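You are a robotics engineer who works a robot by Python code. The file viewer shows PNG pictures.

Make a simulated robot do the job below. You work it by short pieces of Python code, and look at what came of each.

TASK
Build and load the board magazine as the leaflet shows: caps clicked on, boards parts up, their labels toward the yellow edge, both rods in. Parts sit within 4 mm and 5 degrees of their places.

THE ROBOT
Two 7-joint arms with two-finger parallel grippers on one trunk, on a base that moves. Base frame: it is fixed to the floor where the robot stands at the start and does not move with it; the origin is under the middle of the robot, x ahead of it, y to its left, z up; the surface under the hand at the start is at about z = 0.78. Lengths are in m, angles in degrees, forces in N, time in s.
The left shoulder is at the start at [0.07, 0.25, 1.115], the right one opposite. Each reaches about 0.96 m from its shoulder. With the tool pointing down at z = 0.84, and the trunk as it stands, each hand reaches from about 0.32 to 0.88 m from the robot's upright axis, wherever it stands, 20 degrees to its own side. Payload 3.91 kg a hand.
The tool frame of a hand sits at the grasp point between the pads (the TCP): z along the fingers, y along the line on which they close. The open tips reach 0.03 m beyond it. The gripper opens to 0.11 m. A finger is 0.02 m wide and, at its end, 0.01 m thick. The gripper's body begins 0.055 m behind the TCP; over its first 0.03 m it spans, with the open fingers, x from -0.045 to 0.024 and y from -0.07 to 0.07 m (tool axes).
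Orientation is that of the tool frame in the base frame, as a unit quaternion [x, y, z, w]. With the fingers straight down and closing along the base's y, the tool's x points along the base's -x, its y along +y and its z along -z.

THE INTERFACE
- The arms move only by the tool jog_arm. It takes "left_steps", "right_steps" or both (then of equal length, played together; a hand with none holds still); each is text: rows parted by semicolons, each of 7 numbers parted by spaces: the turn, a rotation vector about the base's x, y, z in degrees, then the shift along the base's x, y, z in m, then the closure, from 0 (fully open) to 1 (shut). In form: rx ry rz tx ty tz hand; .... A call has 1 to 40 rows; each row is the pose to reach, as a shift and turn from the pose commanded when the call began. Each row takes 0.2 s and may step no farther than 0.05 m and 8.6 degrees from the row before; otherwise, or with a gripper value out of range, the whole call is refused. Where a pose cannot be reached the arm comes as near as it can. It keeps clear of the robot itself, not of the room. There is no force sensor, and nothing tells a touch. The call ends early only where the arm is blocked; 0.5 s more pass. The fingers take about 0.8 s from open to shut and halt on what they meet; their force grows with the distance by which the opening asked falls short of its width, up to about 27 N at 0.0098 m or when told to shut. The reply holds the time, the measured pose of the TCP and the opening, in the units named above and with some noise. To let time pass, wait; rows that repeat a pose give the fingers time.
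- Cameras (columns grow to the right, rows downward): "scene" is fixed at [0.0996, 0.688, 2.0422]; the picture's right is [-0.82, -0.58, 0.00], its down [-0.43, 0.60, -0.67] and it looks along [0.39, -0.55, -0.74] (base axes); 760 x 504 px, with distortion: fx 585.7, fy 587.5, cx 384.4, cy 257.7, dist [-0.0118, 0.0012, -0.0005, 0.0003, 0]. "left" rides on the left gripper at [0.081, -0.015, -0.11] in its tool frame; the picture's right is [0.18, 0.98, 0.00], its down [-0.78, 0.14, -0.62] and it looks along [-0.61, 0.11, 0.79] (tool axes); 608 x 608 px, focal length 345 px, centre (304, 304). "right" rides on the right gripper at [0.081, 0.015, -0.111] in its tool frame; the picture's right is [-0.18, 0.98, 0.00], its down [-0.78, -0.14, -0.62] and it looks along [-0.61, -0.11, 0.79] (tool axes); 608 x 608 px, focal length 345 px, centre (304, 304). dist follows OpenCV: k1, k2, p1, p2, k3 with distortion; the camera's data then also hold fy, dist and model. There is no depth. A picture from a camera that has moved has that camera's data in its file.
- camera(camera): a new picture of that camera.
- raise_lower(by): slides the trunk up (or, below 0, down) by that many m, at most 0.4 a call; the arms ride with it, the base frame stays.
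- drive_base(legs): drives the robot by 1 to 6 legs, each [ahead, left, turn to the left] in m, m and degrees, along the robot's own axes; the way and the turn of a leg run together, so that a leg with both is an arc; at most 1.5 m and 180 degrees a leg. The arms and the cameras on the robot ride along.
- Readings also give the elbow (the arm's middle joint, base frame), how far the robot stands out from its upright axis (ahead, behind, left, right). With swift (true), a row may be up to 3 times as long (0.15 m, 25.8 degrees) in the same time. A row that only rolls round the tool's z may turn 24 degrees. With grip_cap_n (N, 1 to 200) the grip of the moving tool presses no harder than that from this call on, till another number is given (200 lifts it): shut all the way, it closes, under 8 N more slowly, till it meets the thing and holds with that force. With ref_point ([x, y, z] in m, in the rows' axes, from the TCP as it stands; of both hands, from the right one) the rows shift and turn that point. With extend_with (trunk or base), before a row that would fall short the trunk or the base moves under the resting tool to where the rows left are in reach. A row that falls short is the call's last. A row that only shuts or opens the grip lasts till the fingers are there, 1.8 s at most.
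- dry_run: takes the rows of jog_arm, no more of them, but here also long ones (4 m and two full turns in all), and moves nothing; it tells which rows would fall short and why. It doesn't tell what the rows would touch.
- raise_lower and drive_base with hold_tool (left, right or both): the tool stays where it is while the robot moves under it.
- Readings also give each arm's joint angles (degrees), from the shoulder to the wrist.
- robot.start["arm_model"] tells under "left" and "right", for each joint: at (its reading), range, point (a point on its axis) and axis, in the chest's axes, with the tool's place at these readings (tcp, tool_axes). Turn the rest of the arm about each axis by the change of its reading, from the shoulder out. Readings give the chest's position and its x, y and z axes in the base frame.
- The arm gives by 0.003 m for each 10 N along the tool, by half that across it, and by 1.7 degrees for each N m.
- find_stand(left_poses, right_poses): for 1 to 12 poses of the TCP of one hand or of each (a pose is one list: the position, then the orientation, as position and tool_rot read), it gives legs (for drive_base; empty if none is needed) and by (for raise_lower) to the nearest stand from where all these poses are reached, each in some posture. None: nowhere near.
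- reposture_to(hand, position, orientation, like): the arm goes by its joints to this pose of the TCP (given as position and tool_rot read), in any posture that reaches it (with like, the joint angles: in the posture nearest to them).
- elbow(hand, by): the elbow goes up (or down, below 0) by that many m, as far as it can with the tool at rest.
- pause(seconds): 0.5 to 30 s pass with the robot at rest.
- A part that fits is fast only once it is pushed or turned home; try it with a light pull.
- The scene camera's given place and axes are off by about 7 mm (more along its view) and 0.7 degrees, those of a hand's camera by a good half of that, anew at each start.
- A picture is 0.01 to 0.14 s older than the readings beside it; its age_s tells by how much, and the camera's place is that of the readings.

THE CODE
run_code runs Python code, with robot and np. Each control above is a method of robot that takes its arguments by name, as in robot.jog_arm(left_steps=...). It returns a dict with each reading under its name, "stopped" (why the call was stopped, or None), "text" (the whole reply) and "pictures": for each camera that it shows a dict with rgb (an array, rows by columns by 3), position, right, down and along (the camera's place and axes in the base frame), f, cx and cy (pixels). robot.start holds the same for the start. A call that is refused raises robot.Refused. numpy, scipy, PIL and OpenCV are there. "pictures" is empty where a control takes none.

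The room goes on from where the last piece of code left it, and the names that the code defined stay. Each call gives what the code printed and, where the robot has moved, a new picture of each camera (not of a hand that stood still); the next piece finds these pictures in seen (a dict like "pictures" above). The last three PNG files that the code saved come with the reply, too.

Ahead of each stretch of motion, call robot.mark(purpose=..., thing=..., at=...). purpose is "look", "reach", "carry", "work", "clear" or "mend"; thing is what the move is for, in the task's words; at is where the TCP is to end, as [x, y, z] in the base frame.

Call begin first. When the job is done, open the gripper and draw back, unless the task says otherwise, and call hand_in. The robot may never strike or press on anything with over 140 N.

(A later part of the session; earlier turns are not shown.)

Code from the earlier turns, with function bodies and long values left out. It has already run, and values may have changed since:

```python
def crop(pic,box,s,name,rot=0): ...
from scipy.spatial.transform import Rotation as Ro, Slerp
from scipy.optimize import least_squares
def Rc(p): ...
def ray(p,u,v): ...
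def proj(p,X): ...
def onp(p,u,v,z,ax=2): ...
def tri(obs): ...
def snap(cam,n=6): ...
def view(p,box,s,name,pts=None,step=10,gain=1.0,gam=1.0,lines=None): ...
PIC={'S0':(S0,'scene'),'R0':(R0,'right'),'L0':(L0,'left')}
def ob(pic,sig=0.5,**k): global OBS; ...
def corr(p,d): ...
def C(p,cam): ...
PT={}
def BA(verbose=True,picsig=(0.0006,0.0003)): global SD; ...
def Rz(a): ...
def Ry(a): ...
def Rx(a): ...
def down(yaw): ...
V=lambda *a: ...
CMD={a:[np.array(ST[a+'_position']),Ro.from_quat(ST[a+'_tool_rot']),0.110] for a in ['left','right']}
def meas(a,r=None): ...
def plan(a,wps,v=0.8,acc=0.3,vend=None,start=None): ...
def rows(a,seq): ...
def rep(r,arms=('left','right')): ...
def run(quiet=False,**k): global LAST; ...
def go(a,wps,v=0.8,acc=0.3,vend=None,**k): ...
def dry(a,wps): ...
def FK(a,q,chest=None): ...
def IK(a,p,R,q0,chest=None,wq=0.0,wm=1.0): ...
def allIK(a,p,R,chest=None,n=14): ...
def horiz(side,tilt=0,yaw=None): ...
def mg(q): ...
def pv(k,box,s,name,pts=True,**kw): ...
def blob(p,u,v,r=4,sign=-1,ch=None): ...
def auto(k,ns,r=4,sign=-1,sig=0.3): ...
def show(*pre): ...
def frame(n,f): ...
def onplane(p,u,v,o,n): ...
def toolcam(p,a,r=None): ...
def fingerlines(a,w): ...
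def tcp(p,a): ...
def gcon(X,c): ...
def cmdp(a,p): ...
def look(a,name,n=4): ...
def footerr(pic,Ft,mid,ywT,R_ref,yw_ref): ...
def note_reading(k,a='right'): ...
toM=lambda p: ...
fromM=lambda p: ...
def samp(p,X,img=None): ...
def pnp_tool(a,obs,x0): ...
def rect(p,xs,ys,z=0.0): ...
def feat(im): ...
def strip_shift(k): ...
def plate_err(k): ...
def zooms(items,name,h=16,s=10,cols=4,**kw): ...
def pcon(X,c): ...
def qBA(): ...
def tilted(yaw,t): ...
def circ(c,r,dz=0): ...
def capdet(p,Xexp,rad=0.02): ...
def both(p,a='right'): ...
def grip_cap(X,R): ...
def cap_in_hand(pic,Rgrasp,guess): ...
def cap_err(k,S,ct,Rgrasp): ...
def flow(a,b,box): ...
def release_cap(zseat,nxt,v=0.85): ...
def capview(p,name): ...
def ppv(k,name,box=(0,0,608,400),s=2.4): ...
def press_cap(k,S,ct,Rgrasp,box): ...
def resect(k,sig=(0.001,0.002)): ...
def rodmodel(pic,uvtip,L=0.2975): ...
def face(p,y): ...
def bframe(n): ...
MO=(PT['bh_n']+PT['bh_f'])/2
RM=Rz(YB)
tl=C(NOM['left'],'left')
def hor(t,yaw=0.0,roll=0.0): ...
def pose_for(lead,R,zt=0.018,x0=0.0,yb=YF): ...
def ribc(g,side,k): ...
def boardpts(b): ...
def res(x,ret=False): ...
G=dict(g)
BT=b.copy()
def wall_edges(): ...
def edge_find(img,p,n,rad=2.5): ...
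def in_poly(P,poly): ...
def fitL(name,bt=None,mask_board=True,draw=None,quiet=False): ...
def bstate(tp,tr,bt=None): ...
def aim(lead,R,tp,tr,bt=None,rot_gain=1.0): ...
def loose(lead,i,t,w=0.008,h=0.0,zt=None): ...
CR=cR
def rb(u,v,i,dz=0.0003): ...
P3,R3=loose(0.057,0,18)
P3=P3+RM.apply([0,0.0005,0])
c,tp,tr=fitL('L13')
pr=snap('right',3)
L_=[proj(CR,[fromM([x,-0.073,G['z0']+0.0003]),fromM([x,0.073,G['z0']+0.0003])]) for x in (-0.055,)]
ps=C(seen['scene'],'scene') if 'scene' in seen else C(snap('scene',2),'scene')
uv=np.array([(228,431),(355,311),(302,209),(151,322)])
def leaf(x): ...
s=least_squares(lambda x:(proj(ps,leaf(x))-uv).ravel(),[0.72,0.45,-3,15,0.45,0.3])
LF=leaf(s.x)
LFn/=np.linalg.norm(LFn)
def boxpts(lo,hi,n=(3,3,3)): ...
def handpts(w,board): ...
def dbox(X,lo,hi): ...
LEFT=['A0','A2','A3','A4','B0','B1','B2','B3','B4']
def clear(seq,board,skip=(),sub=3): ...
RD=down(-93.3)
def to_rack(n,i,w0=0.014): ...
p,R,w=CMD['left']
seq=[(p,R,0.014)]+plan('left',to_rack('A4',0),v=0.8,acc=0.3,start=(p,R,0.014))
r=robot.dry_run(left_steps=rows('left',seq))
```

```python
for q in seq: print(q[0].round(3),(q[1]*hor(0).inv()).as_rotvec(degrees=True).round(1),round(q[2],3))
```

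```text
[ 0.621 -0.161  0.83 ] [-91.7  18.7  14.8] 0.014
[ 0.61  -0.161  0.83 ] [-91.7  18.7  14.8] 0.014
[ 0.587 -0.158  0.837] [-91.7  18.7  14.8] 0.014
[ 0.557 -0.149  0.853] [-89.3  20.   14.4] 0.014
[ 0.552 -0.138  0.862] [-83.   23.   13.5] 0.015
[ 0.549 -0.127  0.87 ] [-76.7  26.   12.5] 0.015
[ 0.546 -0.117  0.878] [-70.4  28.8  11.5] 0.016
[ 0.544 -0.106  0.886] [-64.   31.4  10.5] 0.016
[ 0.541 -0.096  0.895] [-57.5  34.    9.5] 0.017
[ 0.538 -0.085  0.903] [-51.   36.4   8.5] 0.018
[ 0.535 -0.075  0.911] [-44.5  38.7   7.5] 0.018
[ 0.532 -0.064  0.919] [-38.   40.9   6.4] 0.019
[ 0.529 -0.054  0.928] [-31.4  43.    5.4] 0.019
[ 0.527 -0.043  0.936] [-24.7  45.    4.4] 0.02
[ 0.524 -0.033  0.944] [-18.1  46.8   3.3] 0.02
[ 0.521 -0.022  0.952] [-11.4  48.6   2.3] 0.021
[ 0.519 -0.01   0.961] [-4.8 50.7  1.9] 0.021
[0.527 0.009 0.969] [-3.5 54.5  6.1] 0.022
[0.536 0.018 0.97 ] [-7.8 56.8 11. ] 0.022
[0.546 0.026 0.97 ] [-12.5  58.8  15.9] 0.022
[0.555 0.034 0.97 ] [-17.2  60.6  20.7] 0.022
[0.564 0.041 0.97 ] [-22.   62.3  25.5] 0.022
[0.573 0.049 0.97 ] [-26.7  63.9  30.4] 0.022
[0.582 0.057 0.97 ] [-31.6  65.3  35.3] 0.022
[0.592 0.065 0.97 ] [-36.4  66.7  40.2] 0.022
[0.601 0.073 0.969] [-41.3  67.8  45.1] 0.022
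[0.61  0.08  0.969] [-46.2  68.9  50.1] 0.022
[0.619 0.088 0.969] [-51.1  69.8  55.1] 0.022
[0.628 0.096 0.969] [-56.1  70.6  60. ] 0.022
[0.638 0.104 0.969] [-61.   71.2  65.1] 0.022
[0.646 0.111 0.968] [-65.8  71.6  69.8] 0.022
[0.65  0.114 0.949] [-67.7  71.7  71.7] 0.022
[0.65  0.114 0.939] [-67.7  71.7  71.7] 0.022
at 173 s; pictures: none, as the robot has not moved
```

```python
RD=Rz(93.3)*RD; print(RD.as_quat().round(4), (hor(18)*CMD['left'][1].inv()).as_rotvec(degrees=True))
RDN=down(-93.3)
import types
mine={'G','g','b','s','f','r','c','uv','ps','LF','LEFT','OFF','CR','BT','EL0','P','R','p','w','res','x0','Lr','Rr','clear','aim','loose','rb','leaf','pr','pR','pL','cL','cR','tp','tr','Wd','seq','G0','GS','Pm','Rm','Tp','TR','zz','L_','P1','P2','P3','R1','R2','R3'}
def gl(co):
    import dis
    S={i.argval for i in dis.get_instructions(co) if i.opname=='LOAD_GLOBAL'}
    for k in co.co_consts:
        if isinstance(k,types.CodeType): S|=gl(k)
    return S
for nm,fn in list(globals().items()):
    if isinstance(fn,types.FunctionType) and fn.__globals__ is globals():
        x=gl(fn.__code__)&mine
        if x: print(nm,x)
def to_rack(n,i,w0=0.014):
    p,R,w=CMD['left']; top=bframe(n)[0]; back=RM.apply([-1,0,0])
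    return [(p+back*0.018,R,w0,0.006),(p+back*0.065+V(0,0.005,0.02),None,None,0.03),(V(0.515,0.0,max(0.97,p[2]+0.02)),hor(52),0.022,0.08),(top+V(0.001,0,0.075),RDN,0.022,0.03),(top+V(0.001,0,0.045),RDN,0.022)]
p,R,w=CMD['left']
seq=[(p,R,0.014)]+plan('left',to_rack('A4',0),v=0.8,acc=0.3,start=(p,R,0.014))
clear(seq,False)
for q in seq: print(q[0].round(3),(q[1]*hor(0).inv()).as_rotvec(degrees=True).round(1),round(q[2],3))
print(robot.dry_run(left_steps=rows('left',seq))['text'])
```

```text
[0. 1. 0. 0.] [ 0.1152  0.1502 -0.4021]
cmdp {'OFF'}
plate_err {'tp'}
res {'Lr', 'GS', 'G0', 'Rr'}
wall_edges {'G'}
fitL {'EL0', 'BT'}
bstate {'BT', 'G'}
aim {'BT', 'G'}
loose {'OFF', 'BT', 'G'}
rb {'G', 'CR'}
clear {'LEFT', 'LF'}
rows 17 {'fing-table': (22, 0), 'fing-base': (9, 0), 'body-table': (11, 0), 'fing-rack': (15, 16)}
[ 0.621 -0.161  0.83 ] [ 0.9 17.8  0.4] 0.014
[ 0.612 -0.161  0.83 ] [ 0.9 17.8  0.4] 0.014
[ 0.592 -0.158  0.835] [ 0.9 17.8  0.4] 0.014
[ 0.563 -0.15   0.85 ] [ 0.9 18.8  0.4] 0.014
[ 0.548 -0.124  0.873] [ 1.3 24.2  0.3] 0.016
[ 0.54  -0.095  0.895] [ 1.7 30.7  0.2] 0.017
[ 0.533 -0.066  0.918] [ 2.1 37.1  0.2] 0.019
[ 0.528 -0.038  0.939] [ 2.5 43.6  0.1] 0.02
[ 0.529 -0.012  0.954] [ 2.9 50.1  0.1] 0.021
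[0.539 0.012 0.965] [ 3.3 56.5  0. ] 0.022
[0.555 0.033 0.969] [ 3.6 63.   0. ] 0.022
[0.577 0.053 0.97 ] [ 4.  69.4  0. ] 0.022
[0.6   0.072 0.969] [ 4.4 75.9  0. ] 0.022
[0.623 0.092 0.969] [ 4.8 82.4  0. ] 0.022
[0.644 0.109 0.966] [ 5.1 88.3  0. ] 0.022
[0.65  0.114 0.948] [ 5.2 89.8  0. ] 0.022
[0.65  0.114 0.939] [ 5.2 89.8  0. ] 0.022
every row is in reach
at 173 s; pictures: scene
```

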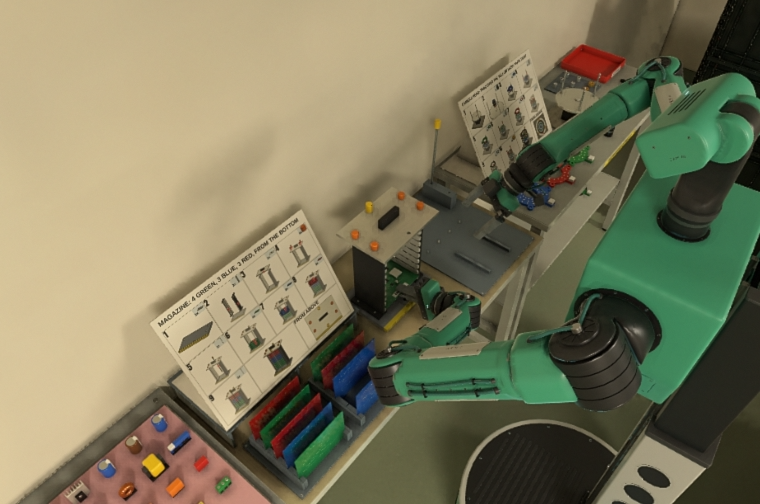

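```python
def release(thing,w0=0.014,dz=0.002):
    p,R,w=CMD['left']; q=p+RM.apply([-0.028,0,dz])
    robot.mark(purpose='clear',thing=thing,at=q.tolist())
    run(left=[(p,R,w0)]+plan('left',[(q,R,None)],v=0.5,acc=0.3,start=(p,R,w0)),quiet=True)
def to_rack(n):
    p,R,w=CMD['left']; top=bframe(n)[0]; back=RM.apply([-1,0,0])
    mid=V(0.515,0.0,max(0.97,min(p[2]+0.02,1.0))) if n[0]=='A' else V(0.51,0.04,max(0.975,min(p[2]+0.02,1.0)))
    return [(p+back*0.035+V(0,0.008,0.018 if p[2]<0.95 else 0),None,None,0.03),(mid,hor(52),0.022,0.08),(top+V(0.001,0,0.075),RDN,0.022,0.03),(top+V(0.001,0,0.045),RDN,0.022)]
def hover(n,thing,name):
    seq=plan('left',to_rack(n),v=0.8,acc=0.3); clear(seq,False)
    robot.mark(purpose='reach',thing=thing,at=(bframe(n)[0]+V(0.001,0,0.018)).tolist())
    run(left=seq)
    look('left',name); c=C(*PIC[name])
    ns=[m+e for m in LEFT for e in 'lr']
    view(c,(130,0,480,340),4,'a.png',pts=proj(c,[PT[k] for k in ns]),step=20,gain=1.3,gam=0.9)
    return c
release('green board')
c=hover('A4','green board','L14')
pr=snap('right',3); view(pr,(290,100,410,180),12,'b.png',step=5,gain=1.4,gam=0.8,lines=L_)
```

```text
rows 15 {'fing-table': (28, 0), 'fing-base': (15, 0), 'body-table': (17, 0), 'fing-rack': (15, 14)}
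t 177.8 stopped None
left [0.6491 0.1133 0.9403] err mm [-0.8 -0.7  1.1] deg [-0.25 -0.07 -0.1 ] w 0.0214 q [73.6, 43.3, -92.0, 92.1, 77.3, -76.9, -42.9] elb [0.4011, 0.3823, 1.2186]
L14 camTCP [0.65   0.1139 0.9396] -cmd mm [ 0.2 -0.1  0.4] deg [-0.18 -0.06 -0.19] age 0.033
at 178 s; pictures: scene, left, a.png, b.png
```

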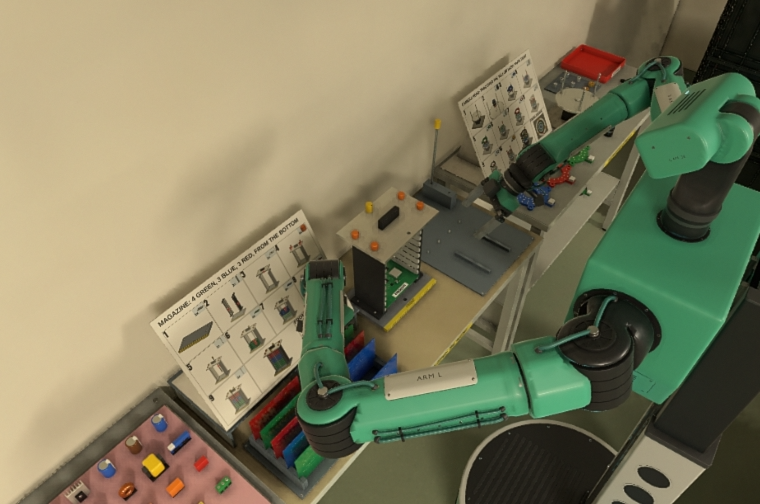

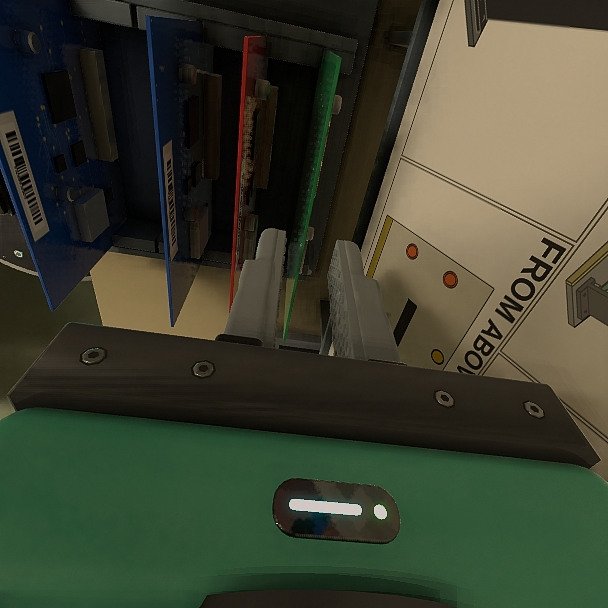

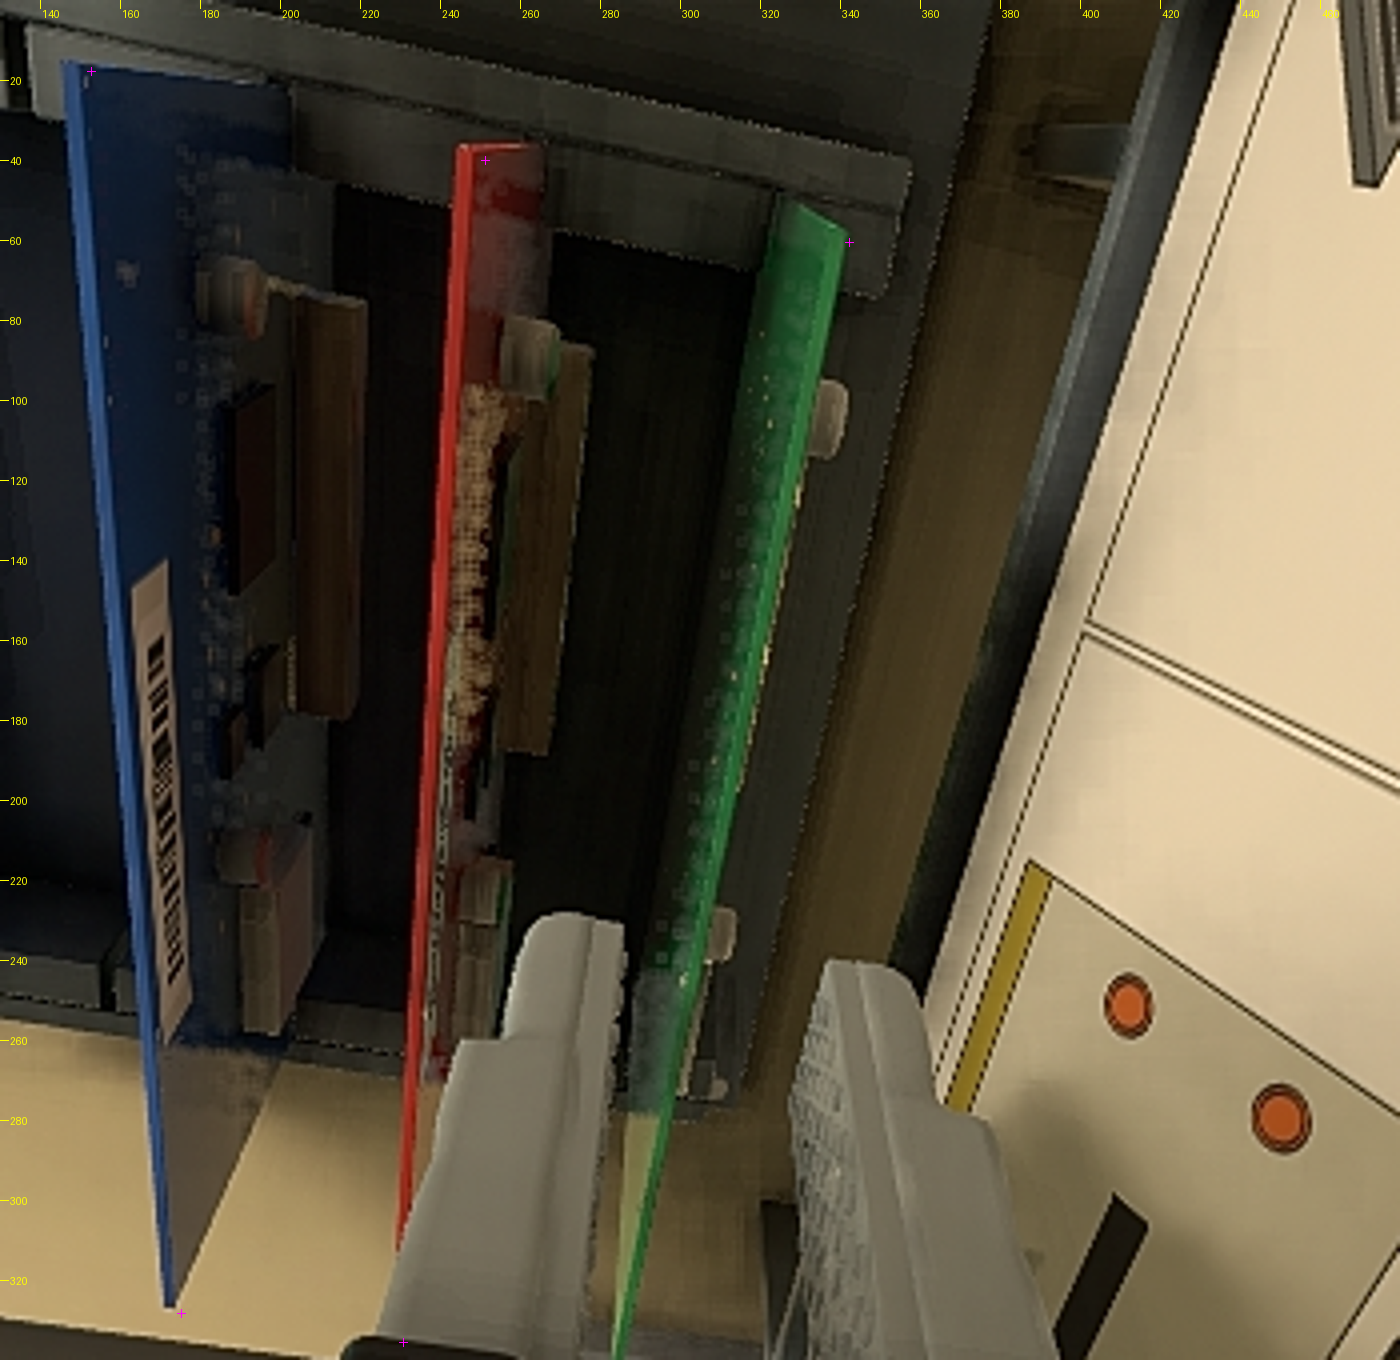

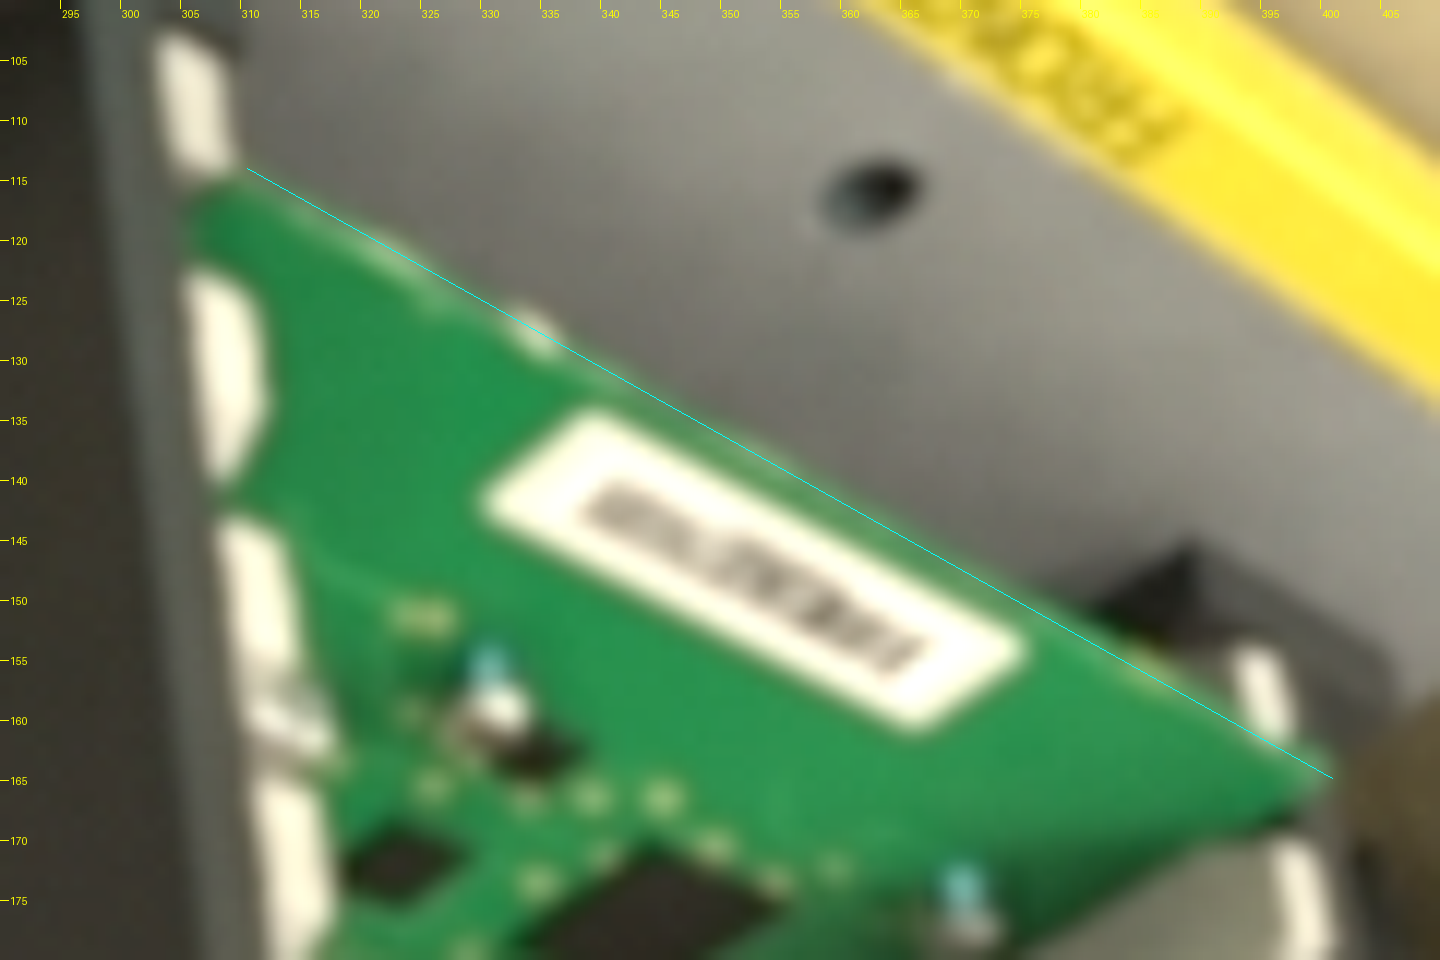

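```python
cn=onp(c,339.5,57.5,0.8942); print(cn,PT['A4l'], onp(c,284.5,338,0.8942)-PT['A4r'])
def grasp(n,thing,dxy=(0,0),zt=0.018):
    top=bframe(n)[0]; q=top+V(0.001+dxy[0],dxy[1],zt)
    robot.mark(purpose='reach',thing=thing,at=q.tolist())
    seq=plan('left',[(q,RDN,0.018)],v=0.4,acc=0.2)
    run(left=seq+[(q,RDN,0.0)])
    LEFT.remove(n)
grasp('A4','green board',(-0.0005,0.0005))
look('left','L15'); c=C(*PIC['L15'])
view(c,(280,30,400,110),12,'a.png',step=5,gain=1.6,gam=0.8)
```

```text
[0.6519 0.1878 0.8942] [0.6531 0.187  0.8941] [-0.0014  0.0039  0.    ]
t 179.7 stopped None
left [0.6499 0.1135 0.9127] err mm [ 0.5 -1.   0.5] deg [ 0.01  0.49 -0.1 ] w 0.0007 q [71.4, 42.1, -92.5, 89.8, 76.0, -75.3, -43.5] elb [0.4057, 0.3764, 1.2031]
L15 camTCP [0.6493 0.1144 0.9115] -cmd mm [-0.1 -0.2 -0.6] deg [ 0.07  0.38 -0.27] age 0.041
at 180 s; pictures: scene, left, a.png
```

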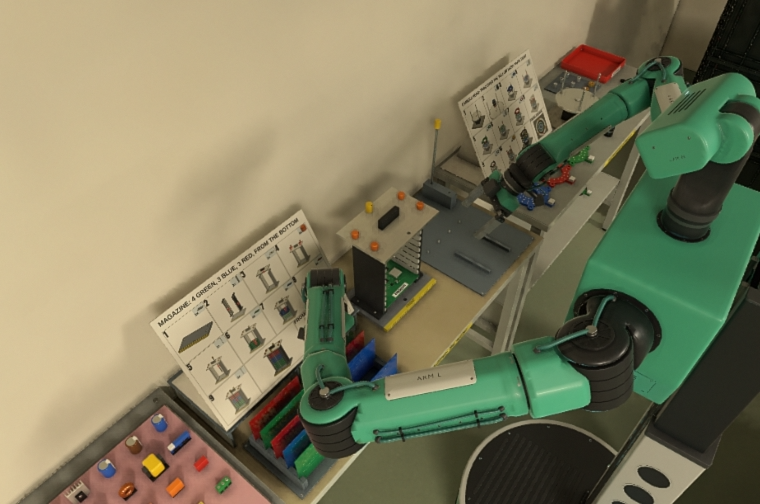

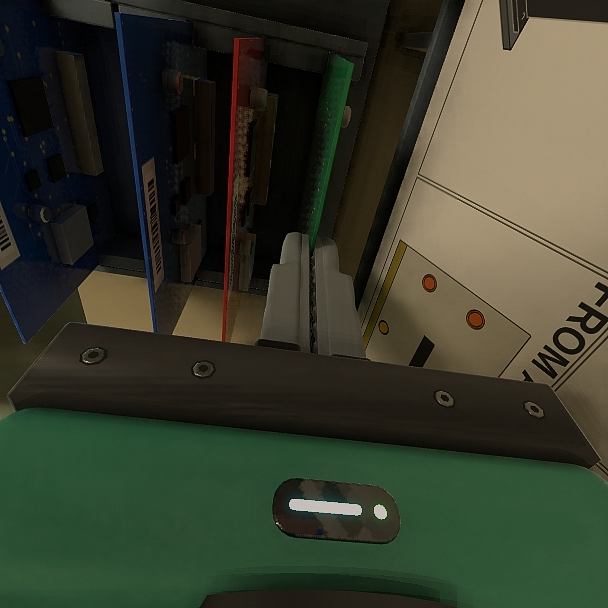

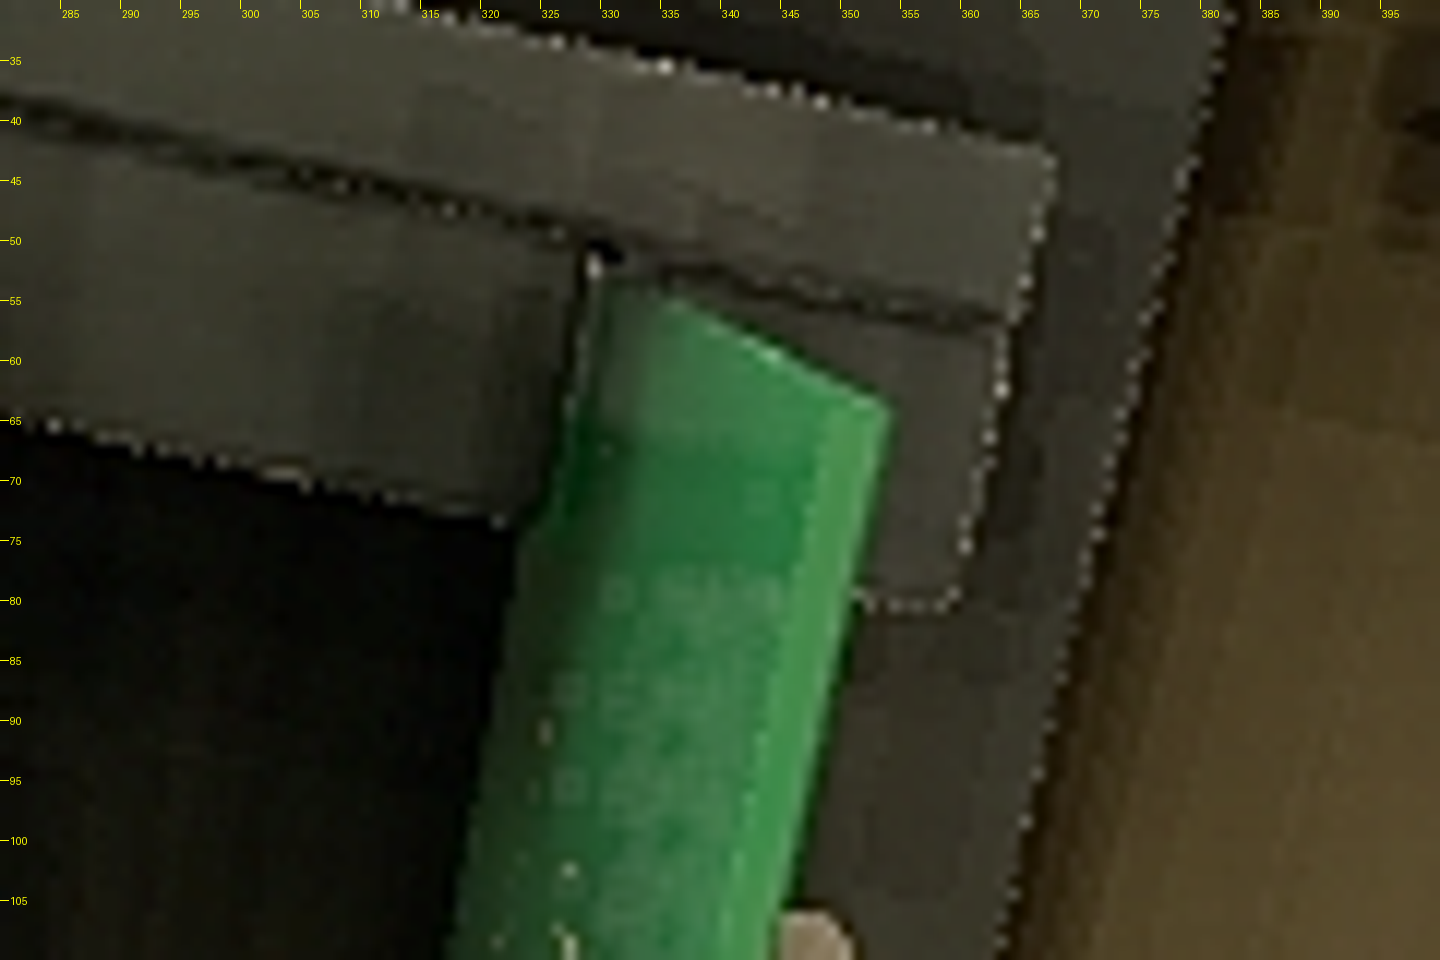

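```python
OFFM=V(0.0016,0.0007,0.0006); DRM=V(-0.15,-0.2,0.35)
def ff(lead,R,bt=None):
    bt=BT if bt is None else bt; f=boardpts(bt); Rt=R*Ro.from_rotvec(bt[3:6]).inv()
    return fromM(np.array(lead)+[0,G['yc'],0]+OFFM)-Rt.apply(f(0,1,0)), Ro.from_rotvec(RM.apply(DRM),degrees=True)*Rt
def carry_path(i,t,n):
    p,R,w=CMD['left']; z=G['z0']+0.022*i
    P0,R0=ff([-0.095,0,z+0.003+0.045*np.tan(np.radians(t))],hor(t)); P1,R1=ff([-0.058,0,z+0.016*np.tan(np.radians(t))],hor(t))
    zz=P0[2]
    mid=V(0.475,0.03,1.025) if n[0]=='A' else V(0.47,0.08,1.03)
    return [(p+V(0,0,0.135),None,None,0.015),(mid,hor(48),0,0.06),(P0+V(-0.012,0.015,min(0.04,max(0.004,1.0-zz)*0.5)),hor(t+(6 if zz<0.97 else 2)),0,0.03),(P0,R0,0,0.012),(P1,R1,0)]
def carry(i,t,n,thing,name,dry_only=False):
    seq=plan('left',carry_path(i,t,n),v=0.75,acc=0.3,vend=0.15); clear(seq,True)
    if dry_only: print(robot.dry_run(left_steps=rows('left',seq))['text']); return
    robot.mark(purpose='carry',thing=thing,at=ff([0.056,0,G['z0']+0.022*i],hor(t))[0].tolist())
    run(left=seq)
    return check(name)
def check(name,box=(280,20,400,100)):
    look('left',name); c,tp,tr=fitL(name); bstate(tp,tr)
    f=boardpts(BT)
    view(c,box,12,'a.png',step=5,gain=1.6,gam=0.8,pts=proj(tl,[f(1,0,1),f(1,0,-1),f(1,1,-1)]))
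    return c,tp,tr
carry(1,2.5,'A4','green board','L16',True)
```

```text
rows 22 {'fing-rack': (14, 0), 'board-table': (12, 0), 'board-rack': (14, 13), 'board-wallL': (6, 21), 'board-wallR': (6, 21), 'body-table': (15, 21)}
every row is in reach
at 180 s; pictures: scene
```

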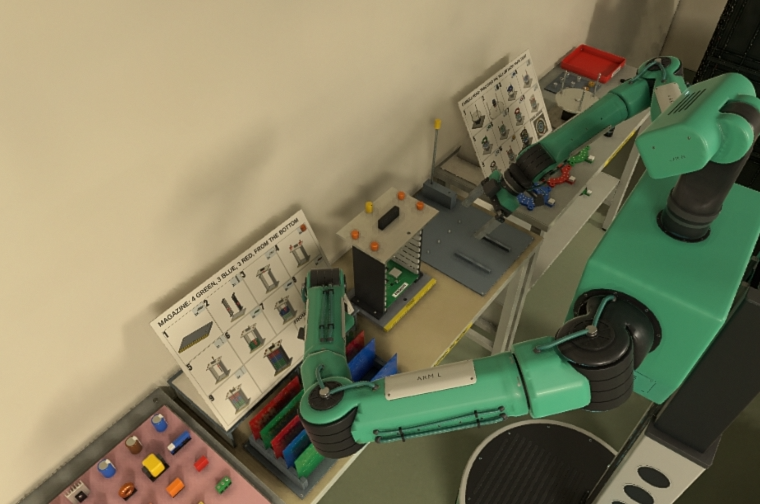

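```python
def carry_path(i,t,n):
    p,R,w=CMD['left']; z=G['z0']+0.022*i
    P0,R0=ff([-0.095,0,z+0.003+0.045*np.tan(np.radians(t))],hor(t)); P1,R1=ff([-0.058,0,z+0.016*np.tan(np.radians(t))],hor(t))
    zz=P0[2]
    mid=V(0.475,0.015,1.028) if n[0]=='A' else V(0.47,0.03,1.03)
    return [(p+V(0,0,0.135),None,None,0.015),(mid,hor(48),0,0.06),(P0+V(-0.012,0.015,min(0.04,max(0.004,1.0-zz)*0.5)),hor(t+(6 if zz<0.97 else 2)),0,0.03),(P0,R0,0,0.012),(P1,R1,0)]
c,tp,tr=carry(1,2.5,'A4','green board','L16')
pr=snap('right',3); view(pr,(260,0,560,220),5,'b.png',step=10)
```

```text
rows 22 {'fing-rack': (14, 0), 'board-table': (12, 0), 'board-rack': (20, 12), 'board-wallL': (6, 21), 'board-wallR': (6, 21), 'body-table': (15, 21)}
t 184.7 stopped None
left [ 0.5032 -0.1544  0.8517] err mm [-0.9  0.4 -0.2] deg [ 0.04 -0.    0.14] w 0.0006 q [39.9, 13.8, -109.4, 94.2, -50.5, -95.4, 19.9] elb [0.3593, 0.1958, 0.9948]
L16 camTCP [ 0.5023 -0.1551  0.8519] -cmd mm [-1.8 -0.3  0. ] deg [ 0.14 -0.03  0.07] age 0.03
L16 n 163 med res 0.11 e [-0.24  0.02 -0.02] [-0.4 -1.7 -0.9] tcp-cmd(M) mm [-1.8  0.9 -0.6] deg [ 0.1  -0.08 -0.16]
lead mid [-58.2   2.   51.6] left-right dx,dz [-0.5 -0.1]
label mid [-168.     1.7   55.8] left-right dx,dz [-0.5 -0.1]
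at 185 s; pictures: scene, left, a.png, b.png
```

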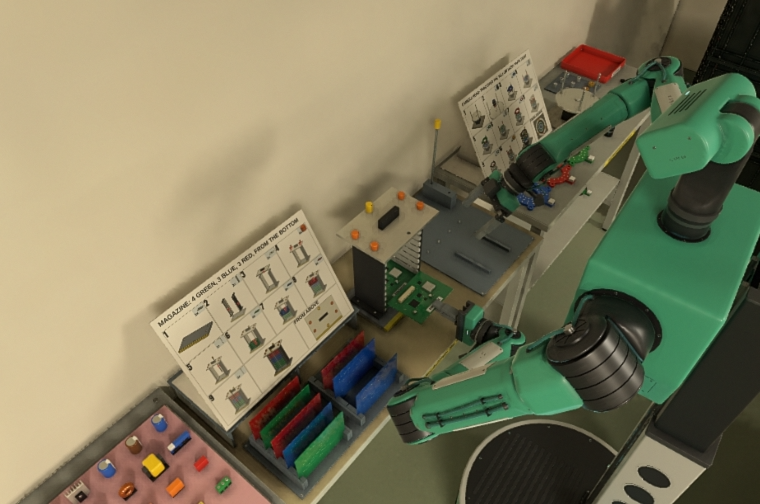

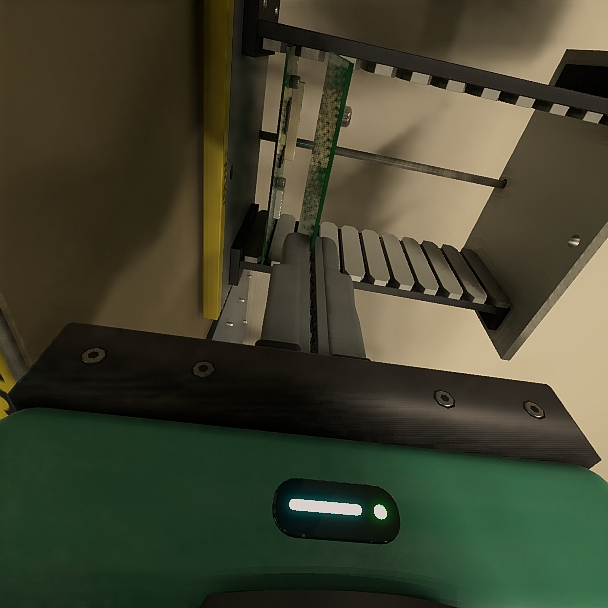

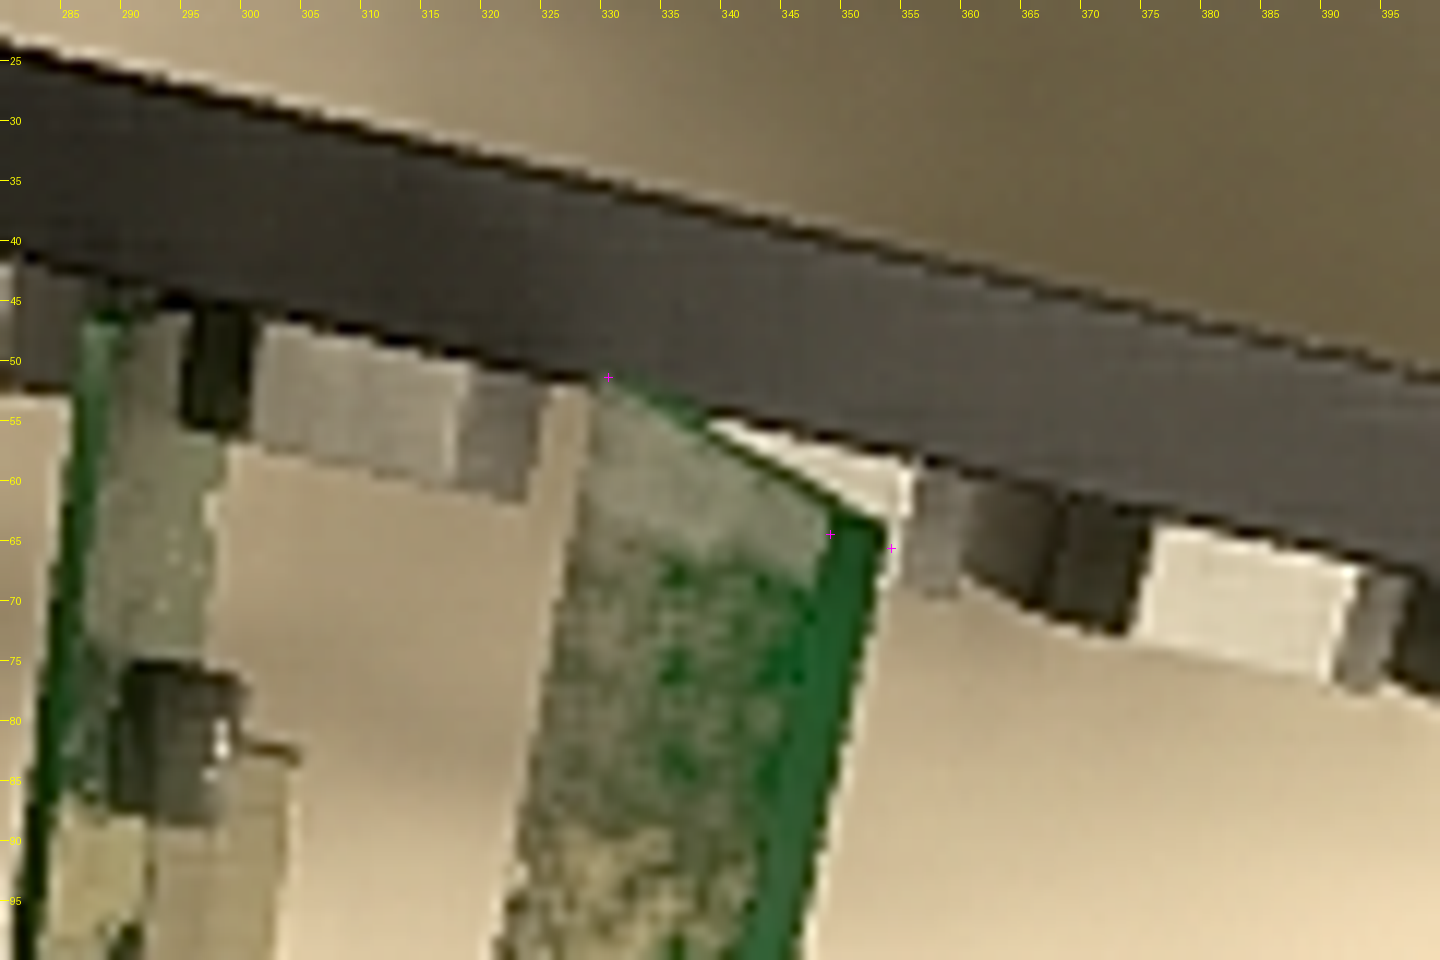

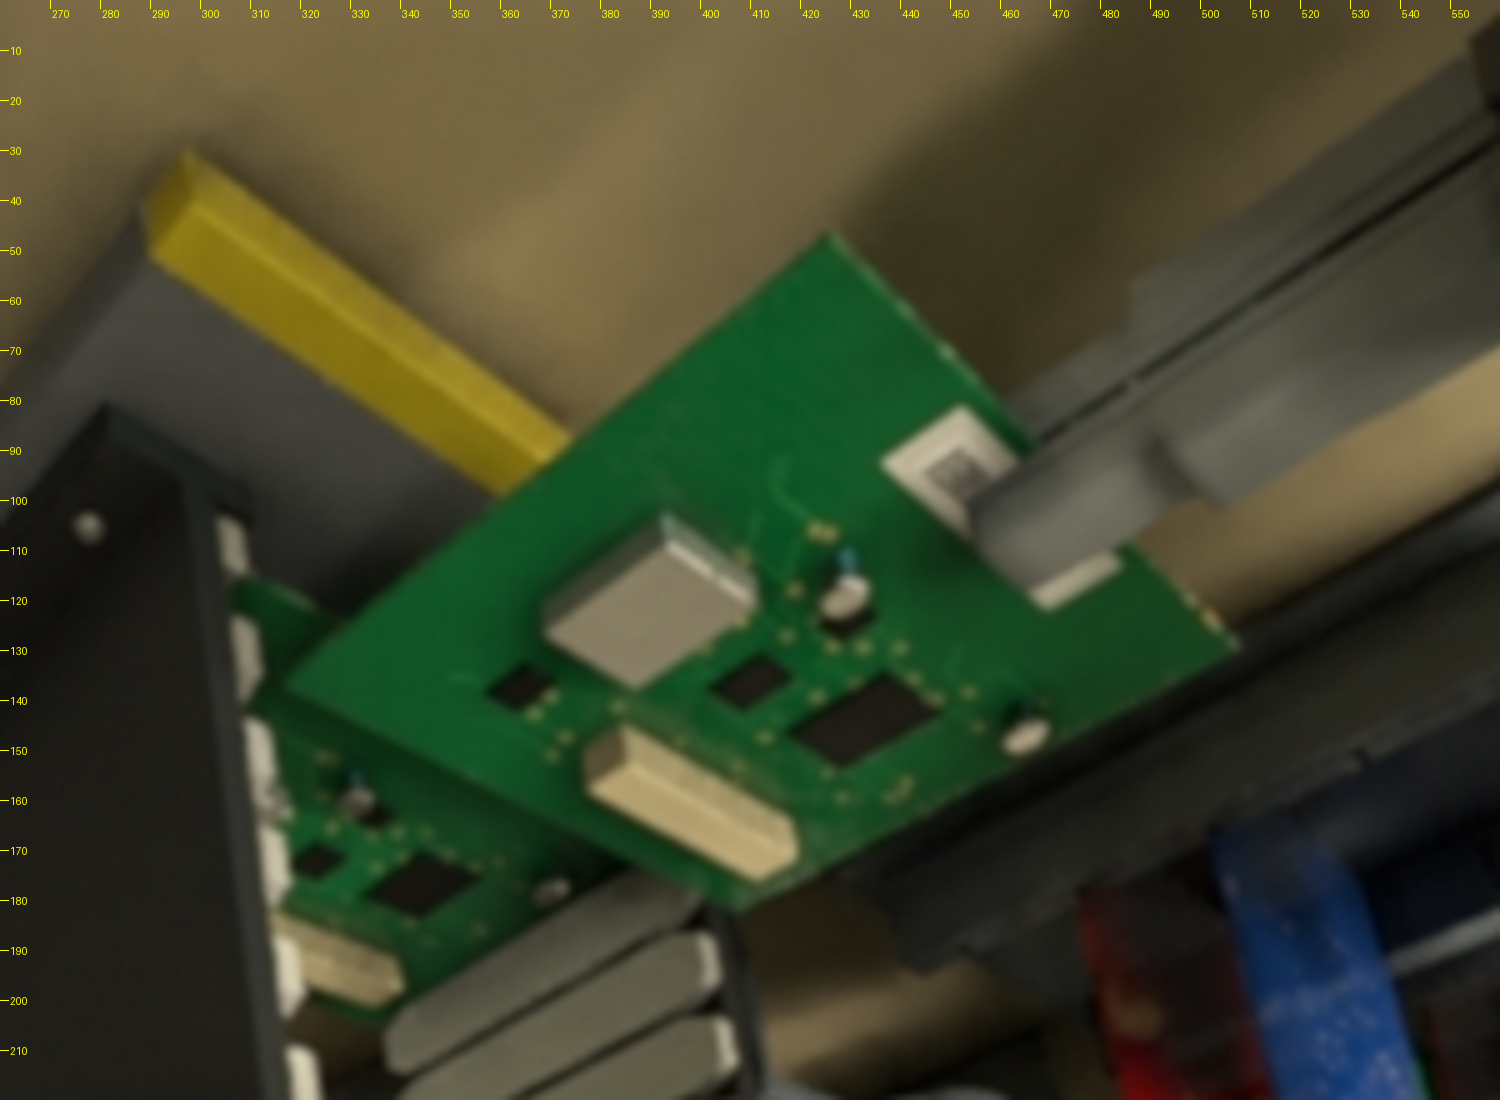

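```python
BT0=BT.copy()
def setBT(near,lead=None):
    global BT
    def fr(x):
        b=BT0.copy(); b[:6]+=x; f=boardpts(b); r=list((proj(tl,f(1,0,1))[0]-near)/0.5)
        if lead is not None: r+=list((proj(tl,f(1,1,-1))[0]-lead)/0.6)
        return np.array(r+list(x/[0.0015,0.0003,0.001,0.005,0.004,0.002]))
    x=least_squares(fr,np.zeros(6),x_scale=0.001).x; BT=BT0.copy(); BT[:6]+=x; print('BT',(BT[:3]*1e3).round(1),np.degrees(BT[3:6]).round(2))
def nudge(i,t,thing,name,x=-0.0535,dy=0.0,gain=1.0):
    global c,tp,tr
    P,R=aim([x,dy,G['z0']+0.022*i+(-0.042-x)*np.tan(np.radians(t))],hor(t),tp,tr,rot_gain=0.7)
    print('step mm',(RM.inv().apply(P-CMD['left'][0])*1e3).round(1))
    robot.mark(purpose='carry',thing=thing,at=ff([0.056,0,G['z0']+0.022*i],hor(t))[0].tolist())
    go('left',[(P,R,None)],v=0.2,acc=0.12)
    c,tp,tr=check(name)
setBT((353.9,63.6),(330.2,50.9)); bstate(tp,tr)
nudge(1,2.5,'green board','L17')
```

```text
BT [ 1.1 -1.2 17. ] [-0.06  0.04  0.03]
lead mid [-58.    2.3  51.3] left-right dx,dz [-0.2 -0.2]
label mid [-167.8    2.1   55.7] left-right dx,dz [-0.2 -0.2]
step mm [ 4.5 -2.1 -0. ]
t 186.0 stopped None
left [ 0.5087 -0.1565  0.8513] err mm [ 0.3  0.6 -0.6] deg [ 0.08 -0.15  0.2 ] w 0.0006 q [40.1, 13.5, -109.0, 93.5, -50.2, -94.6, 19.9] elb [0.3568, 0.1935, 0.9974]
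L17 camTCP [ 0.5071 -0.1552  0.8503] -cmd mm [-1.3  1.9 -1.6] deg [ 0.1  -0.25  0.17] age 0.02
L17 n 159 med res 0.12 e [-0.22 -0.04 -0.14] [ 0.1 -0.1  1.1] tcp-cmd(M) mm [-0.8  0.8 -1.4] deg [ 0.02 -0.17 -0.07]
lead mid [-52.5  -0.   50.3] left-right dx,dz [-0.1 -0.1]
label mid [-162.3   -0.1   54.9] left-right dx,dz [-0.1 -0.1]
at 186 s; pictures: scene, left, a.png
```

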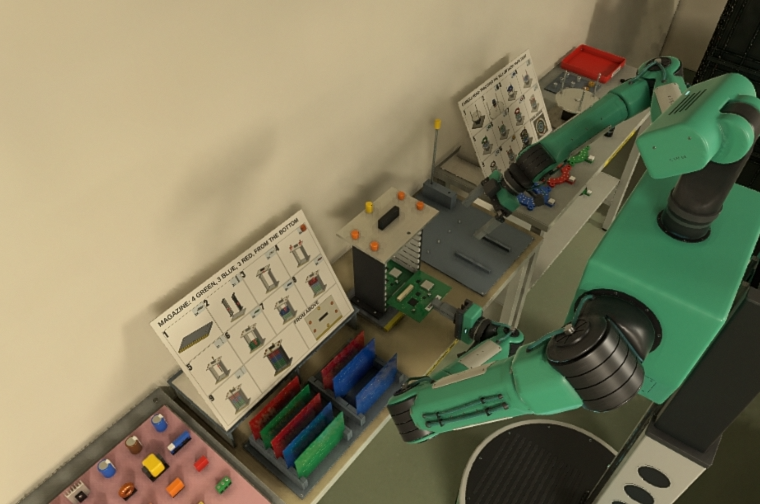

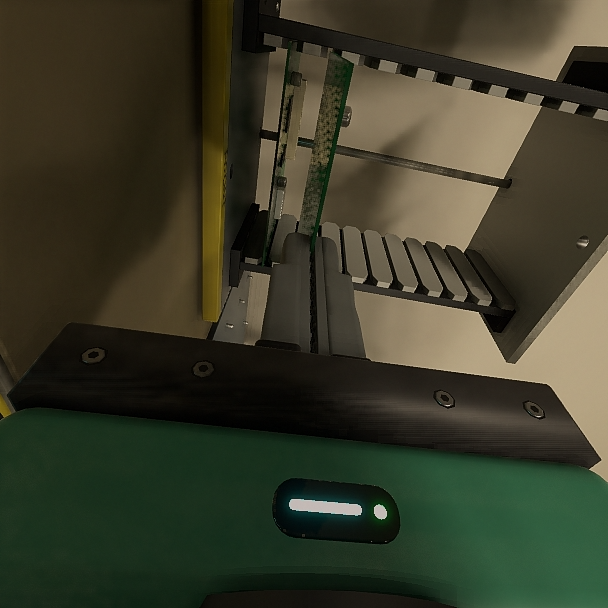

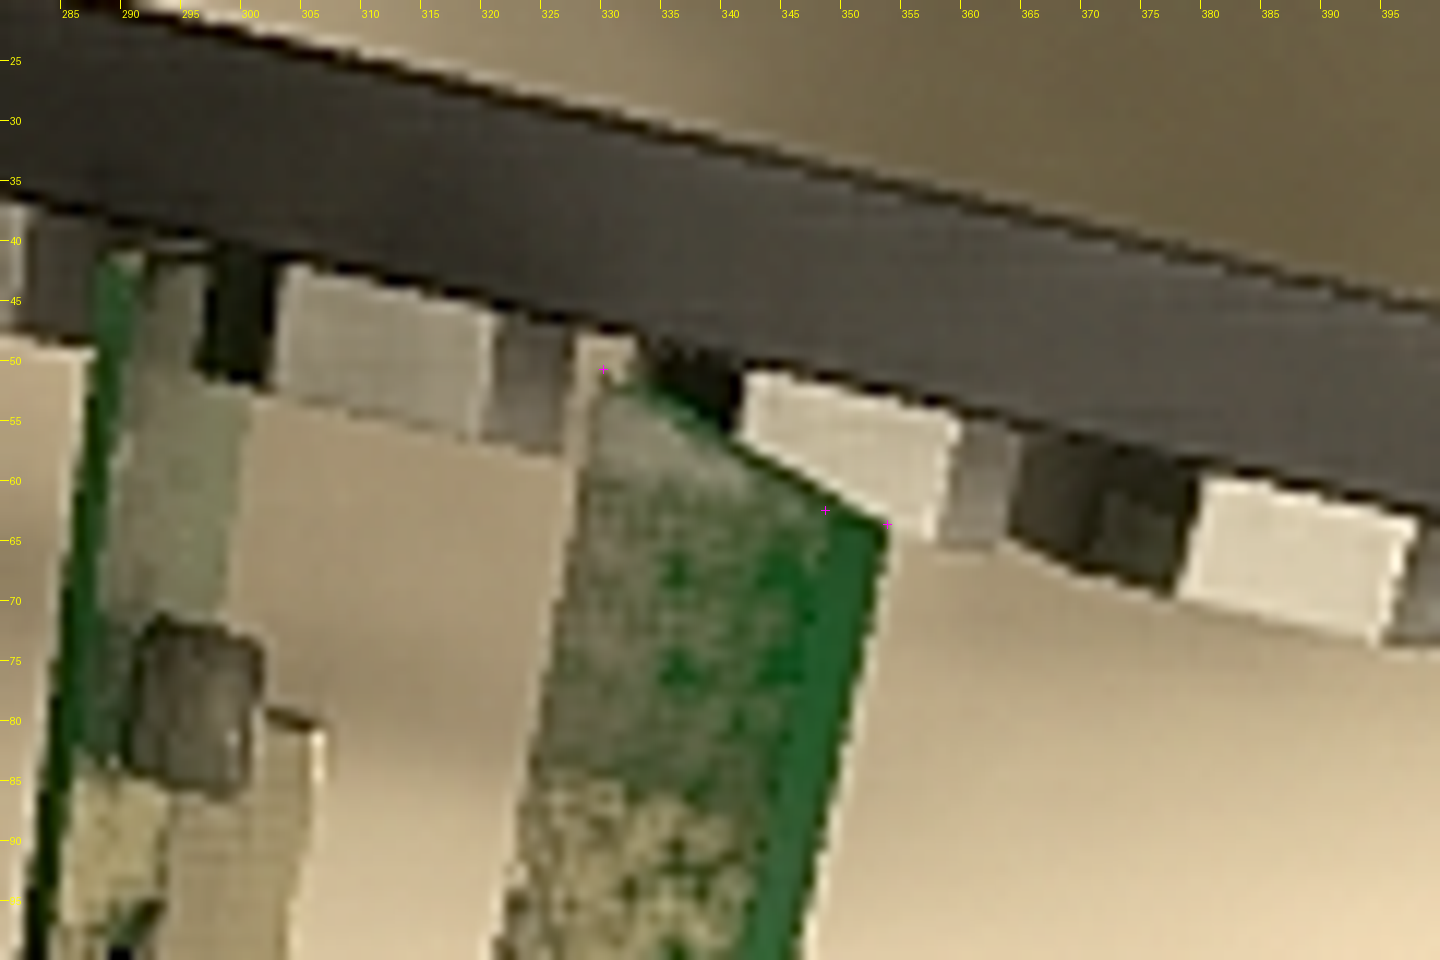

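```python
def enter(i,t,thing,name,x=-0.025,dy=0.0):
    global c,tp,tr
    z=G['z0']+0.022*i
    P,R=aim([x,dy,z-0.0002],hor(t),tp,tr,rot_gain=0.7)
    d=RM.inv().apply(P-CMD['left'][0]); print('step mm',(d*1e3).round(1))
    Q=CMD['left'][0]+RM.apply([0.0012,d[1],d[2]*0.3])
    robot.mark(purpose='carry',thing=thing,at=ff([0.056,0,z],hor(t))[0].tolist())
    run(left=[(Q,R,0.0)]+plan('left',[(P,R,None)],v=0.22,acc=0.1,vend=0.2,start=(Q,R,0.0)))
    c,tp,tr=check(name)
enter(1,2.5,'green board','L18',dy=0.0005)
pr=snap('right',3); view(pr,(260,0,560,220),5,'b.png',step=10)
```

```text
step mm [27.5  0.6  0. ]
t 188.1 stopped None
left [ 0.5364 -0.1582  0.8526] err mm [ 0.5 -0.1  0.7] deg [-0.1   0.02 -0.19] w 0.0006 q [42.1, 13.3, -108.2, 91.3, -48.1, -91.7, 21.0] elb [0.3679, 0.1931, 1.0077]
L18 camTCP [ 0.5355 -0.157   0.8505] -cmd mm [-0.4  1.1 -1.4] deg [-0.02 -0.08 -0.16] age 0.029
L18 n 151 med res 0.15 e [-0.27 -0.04  0.04] [0.5 0.3 0.6] tcp-cmd(M) mm [-0.6  0.1 -0.8] deg [ 0.04 -0.13 -0.43]
lead mid [-24.8  -1.1  50.7] left-right dx,dz [1.  0.1]
label mid [-134.6   -0.4   55.5] left-right dx,dz [1.  0.1]
at 188 s; pictures: scene, left, a.png, b.png
```

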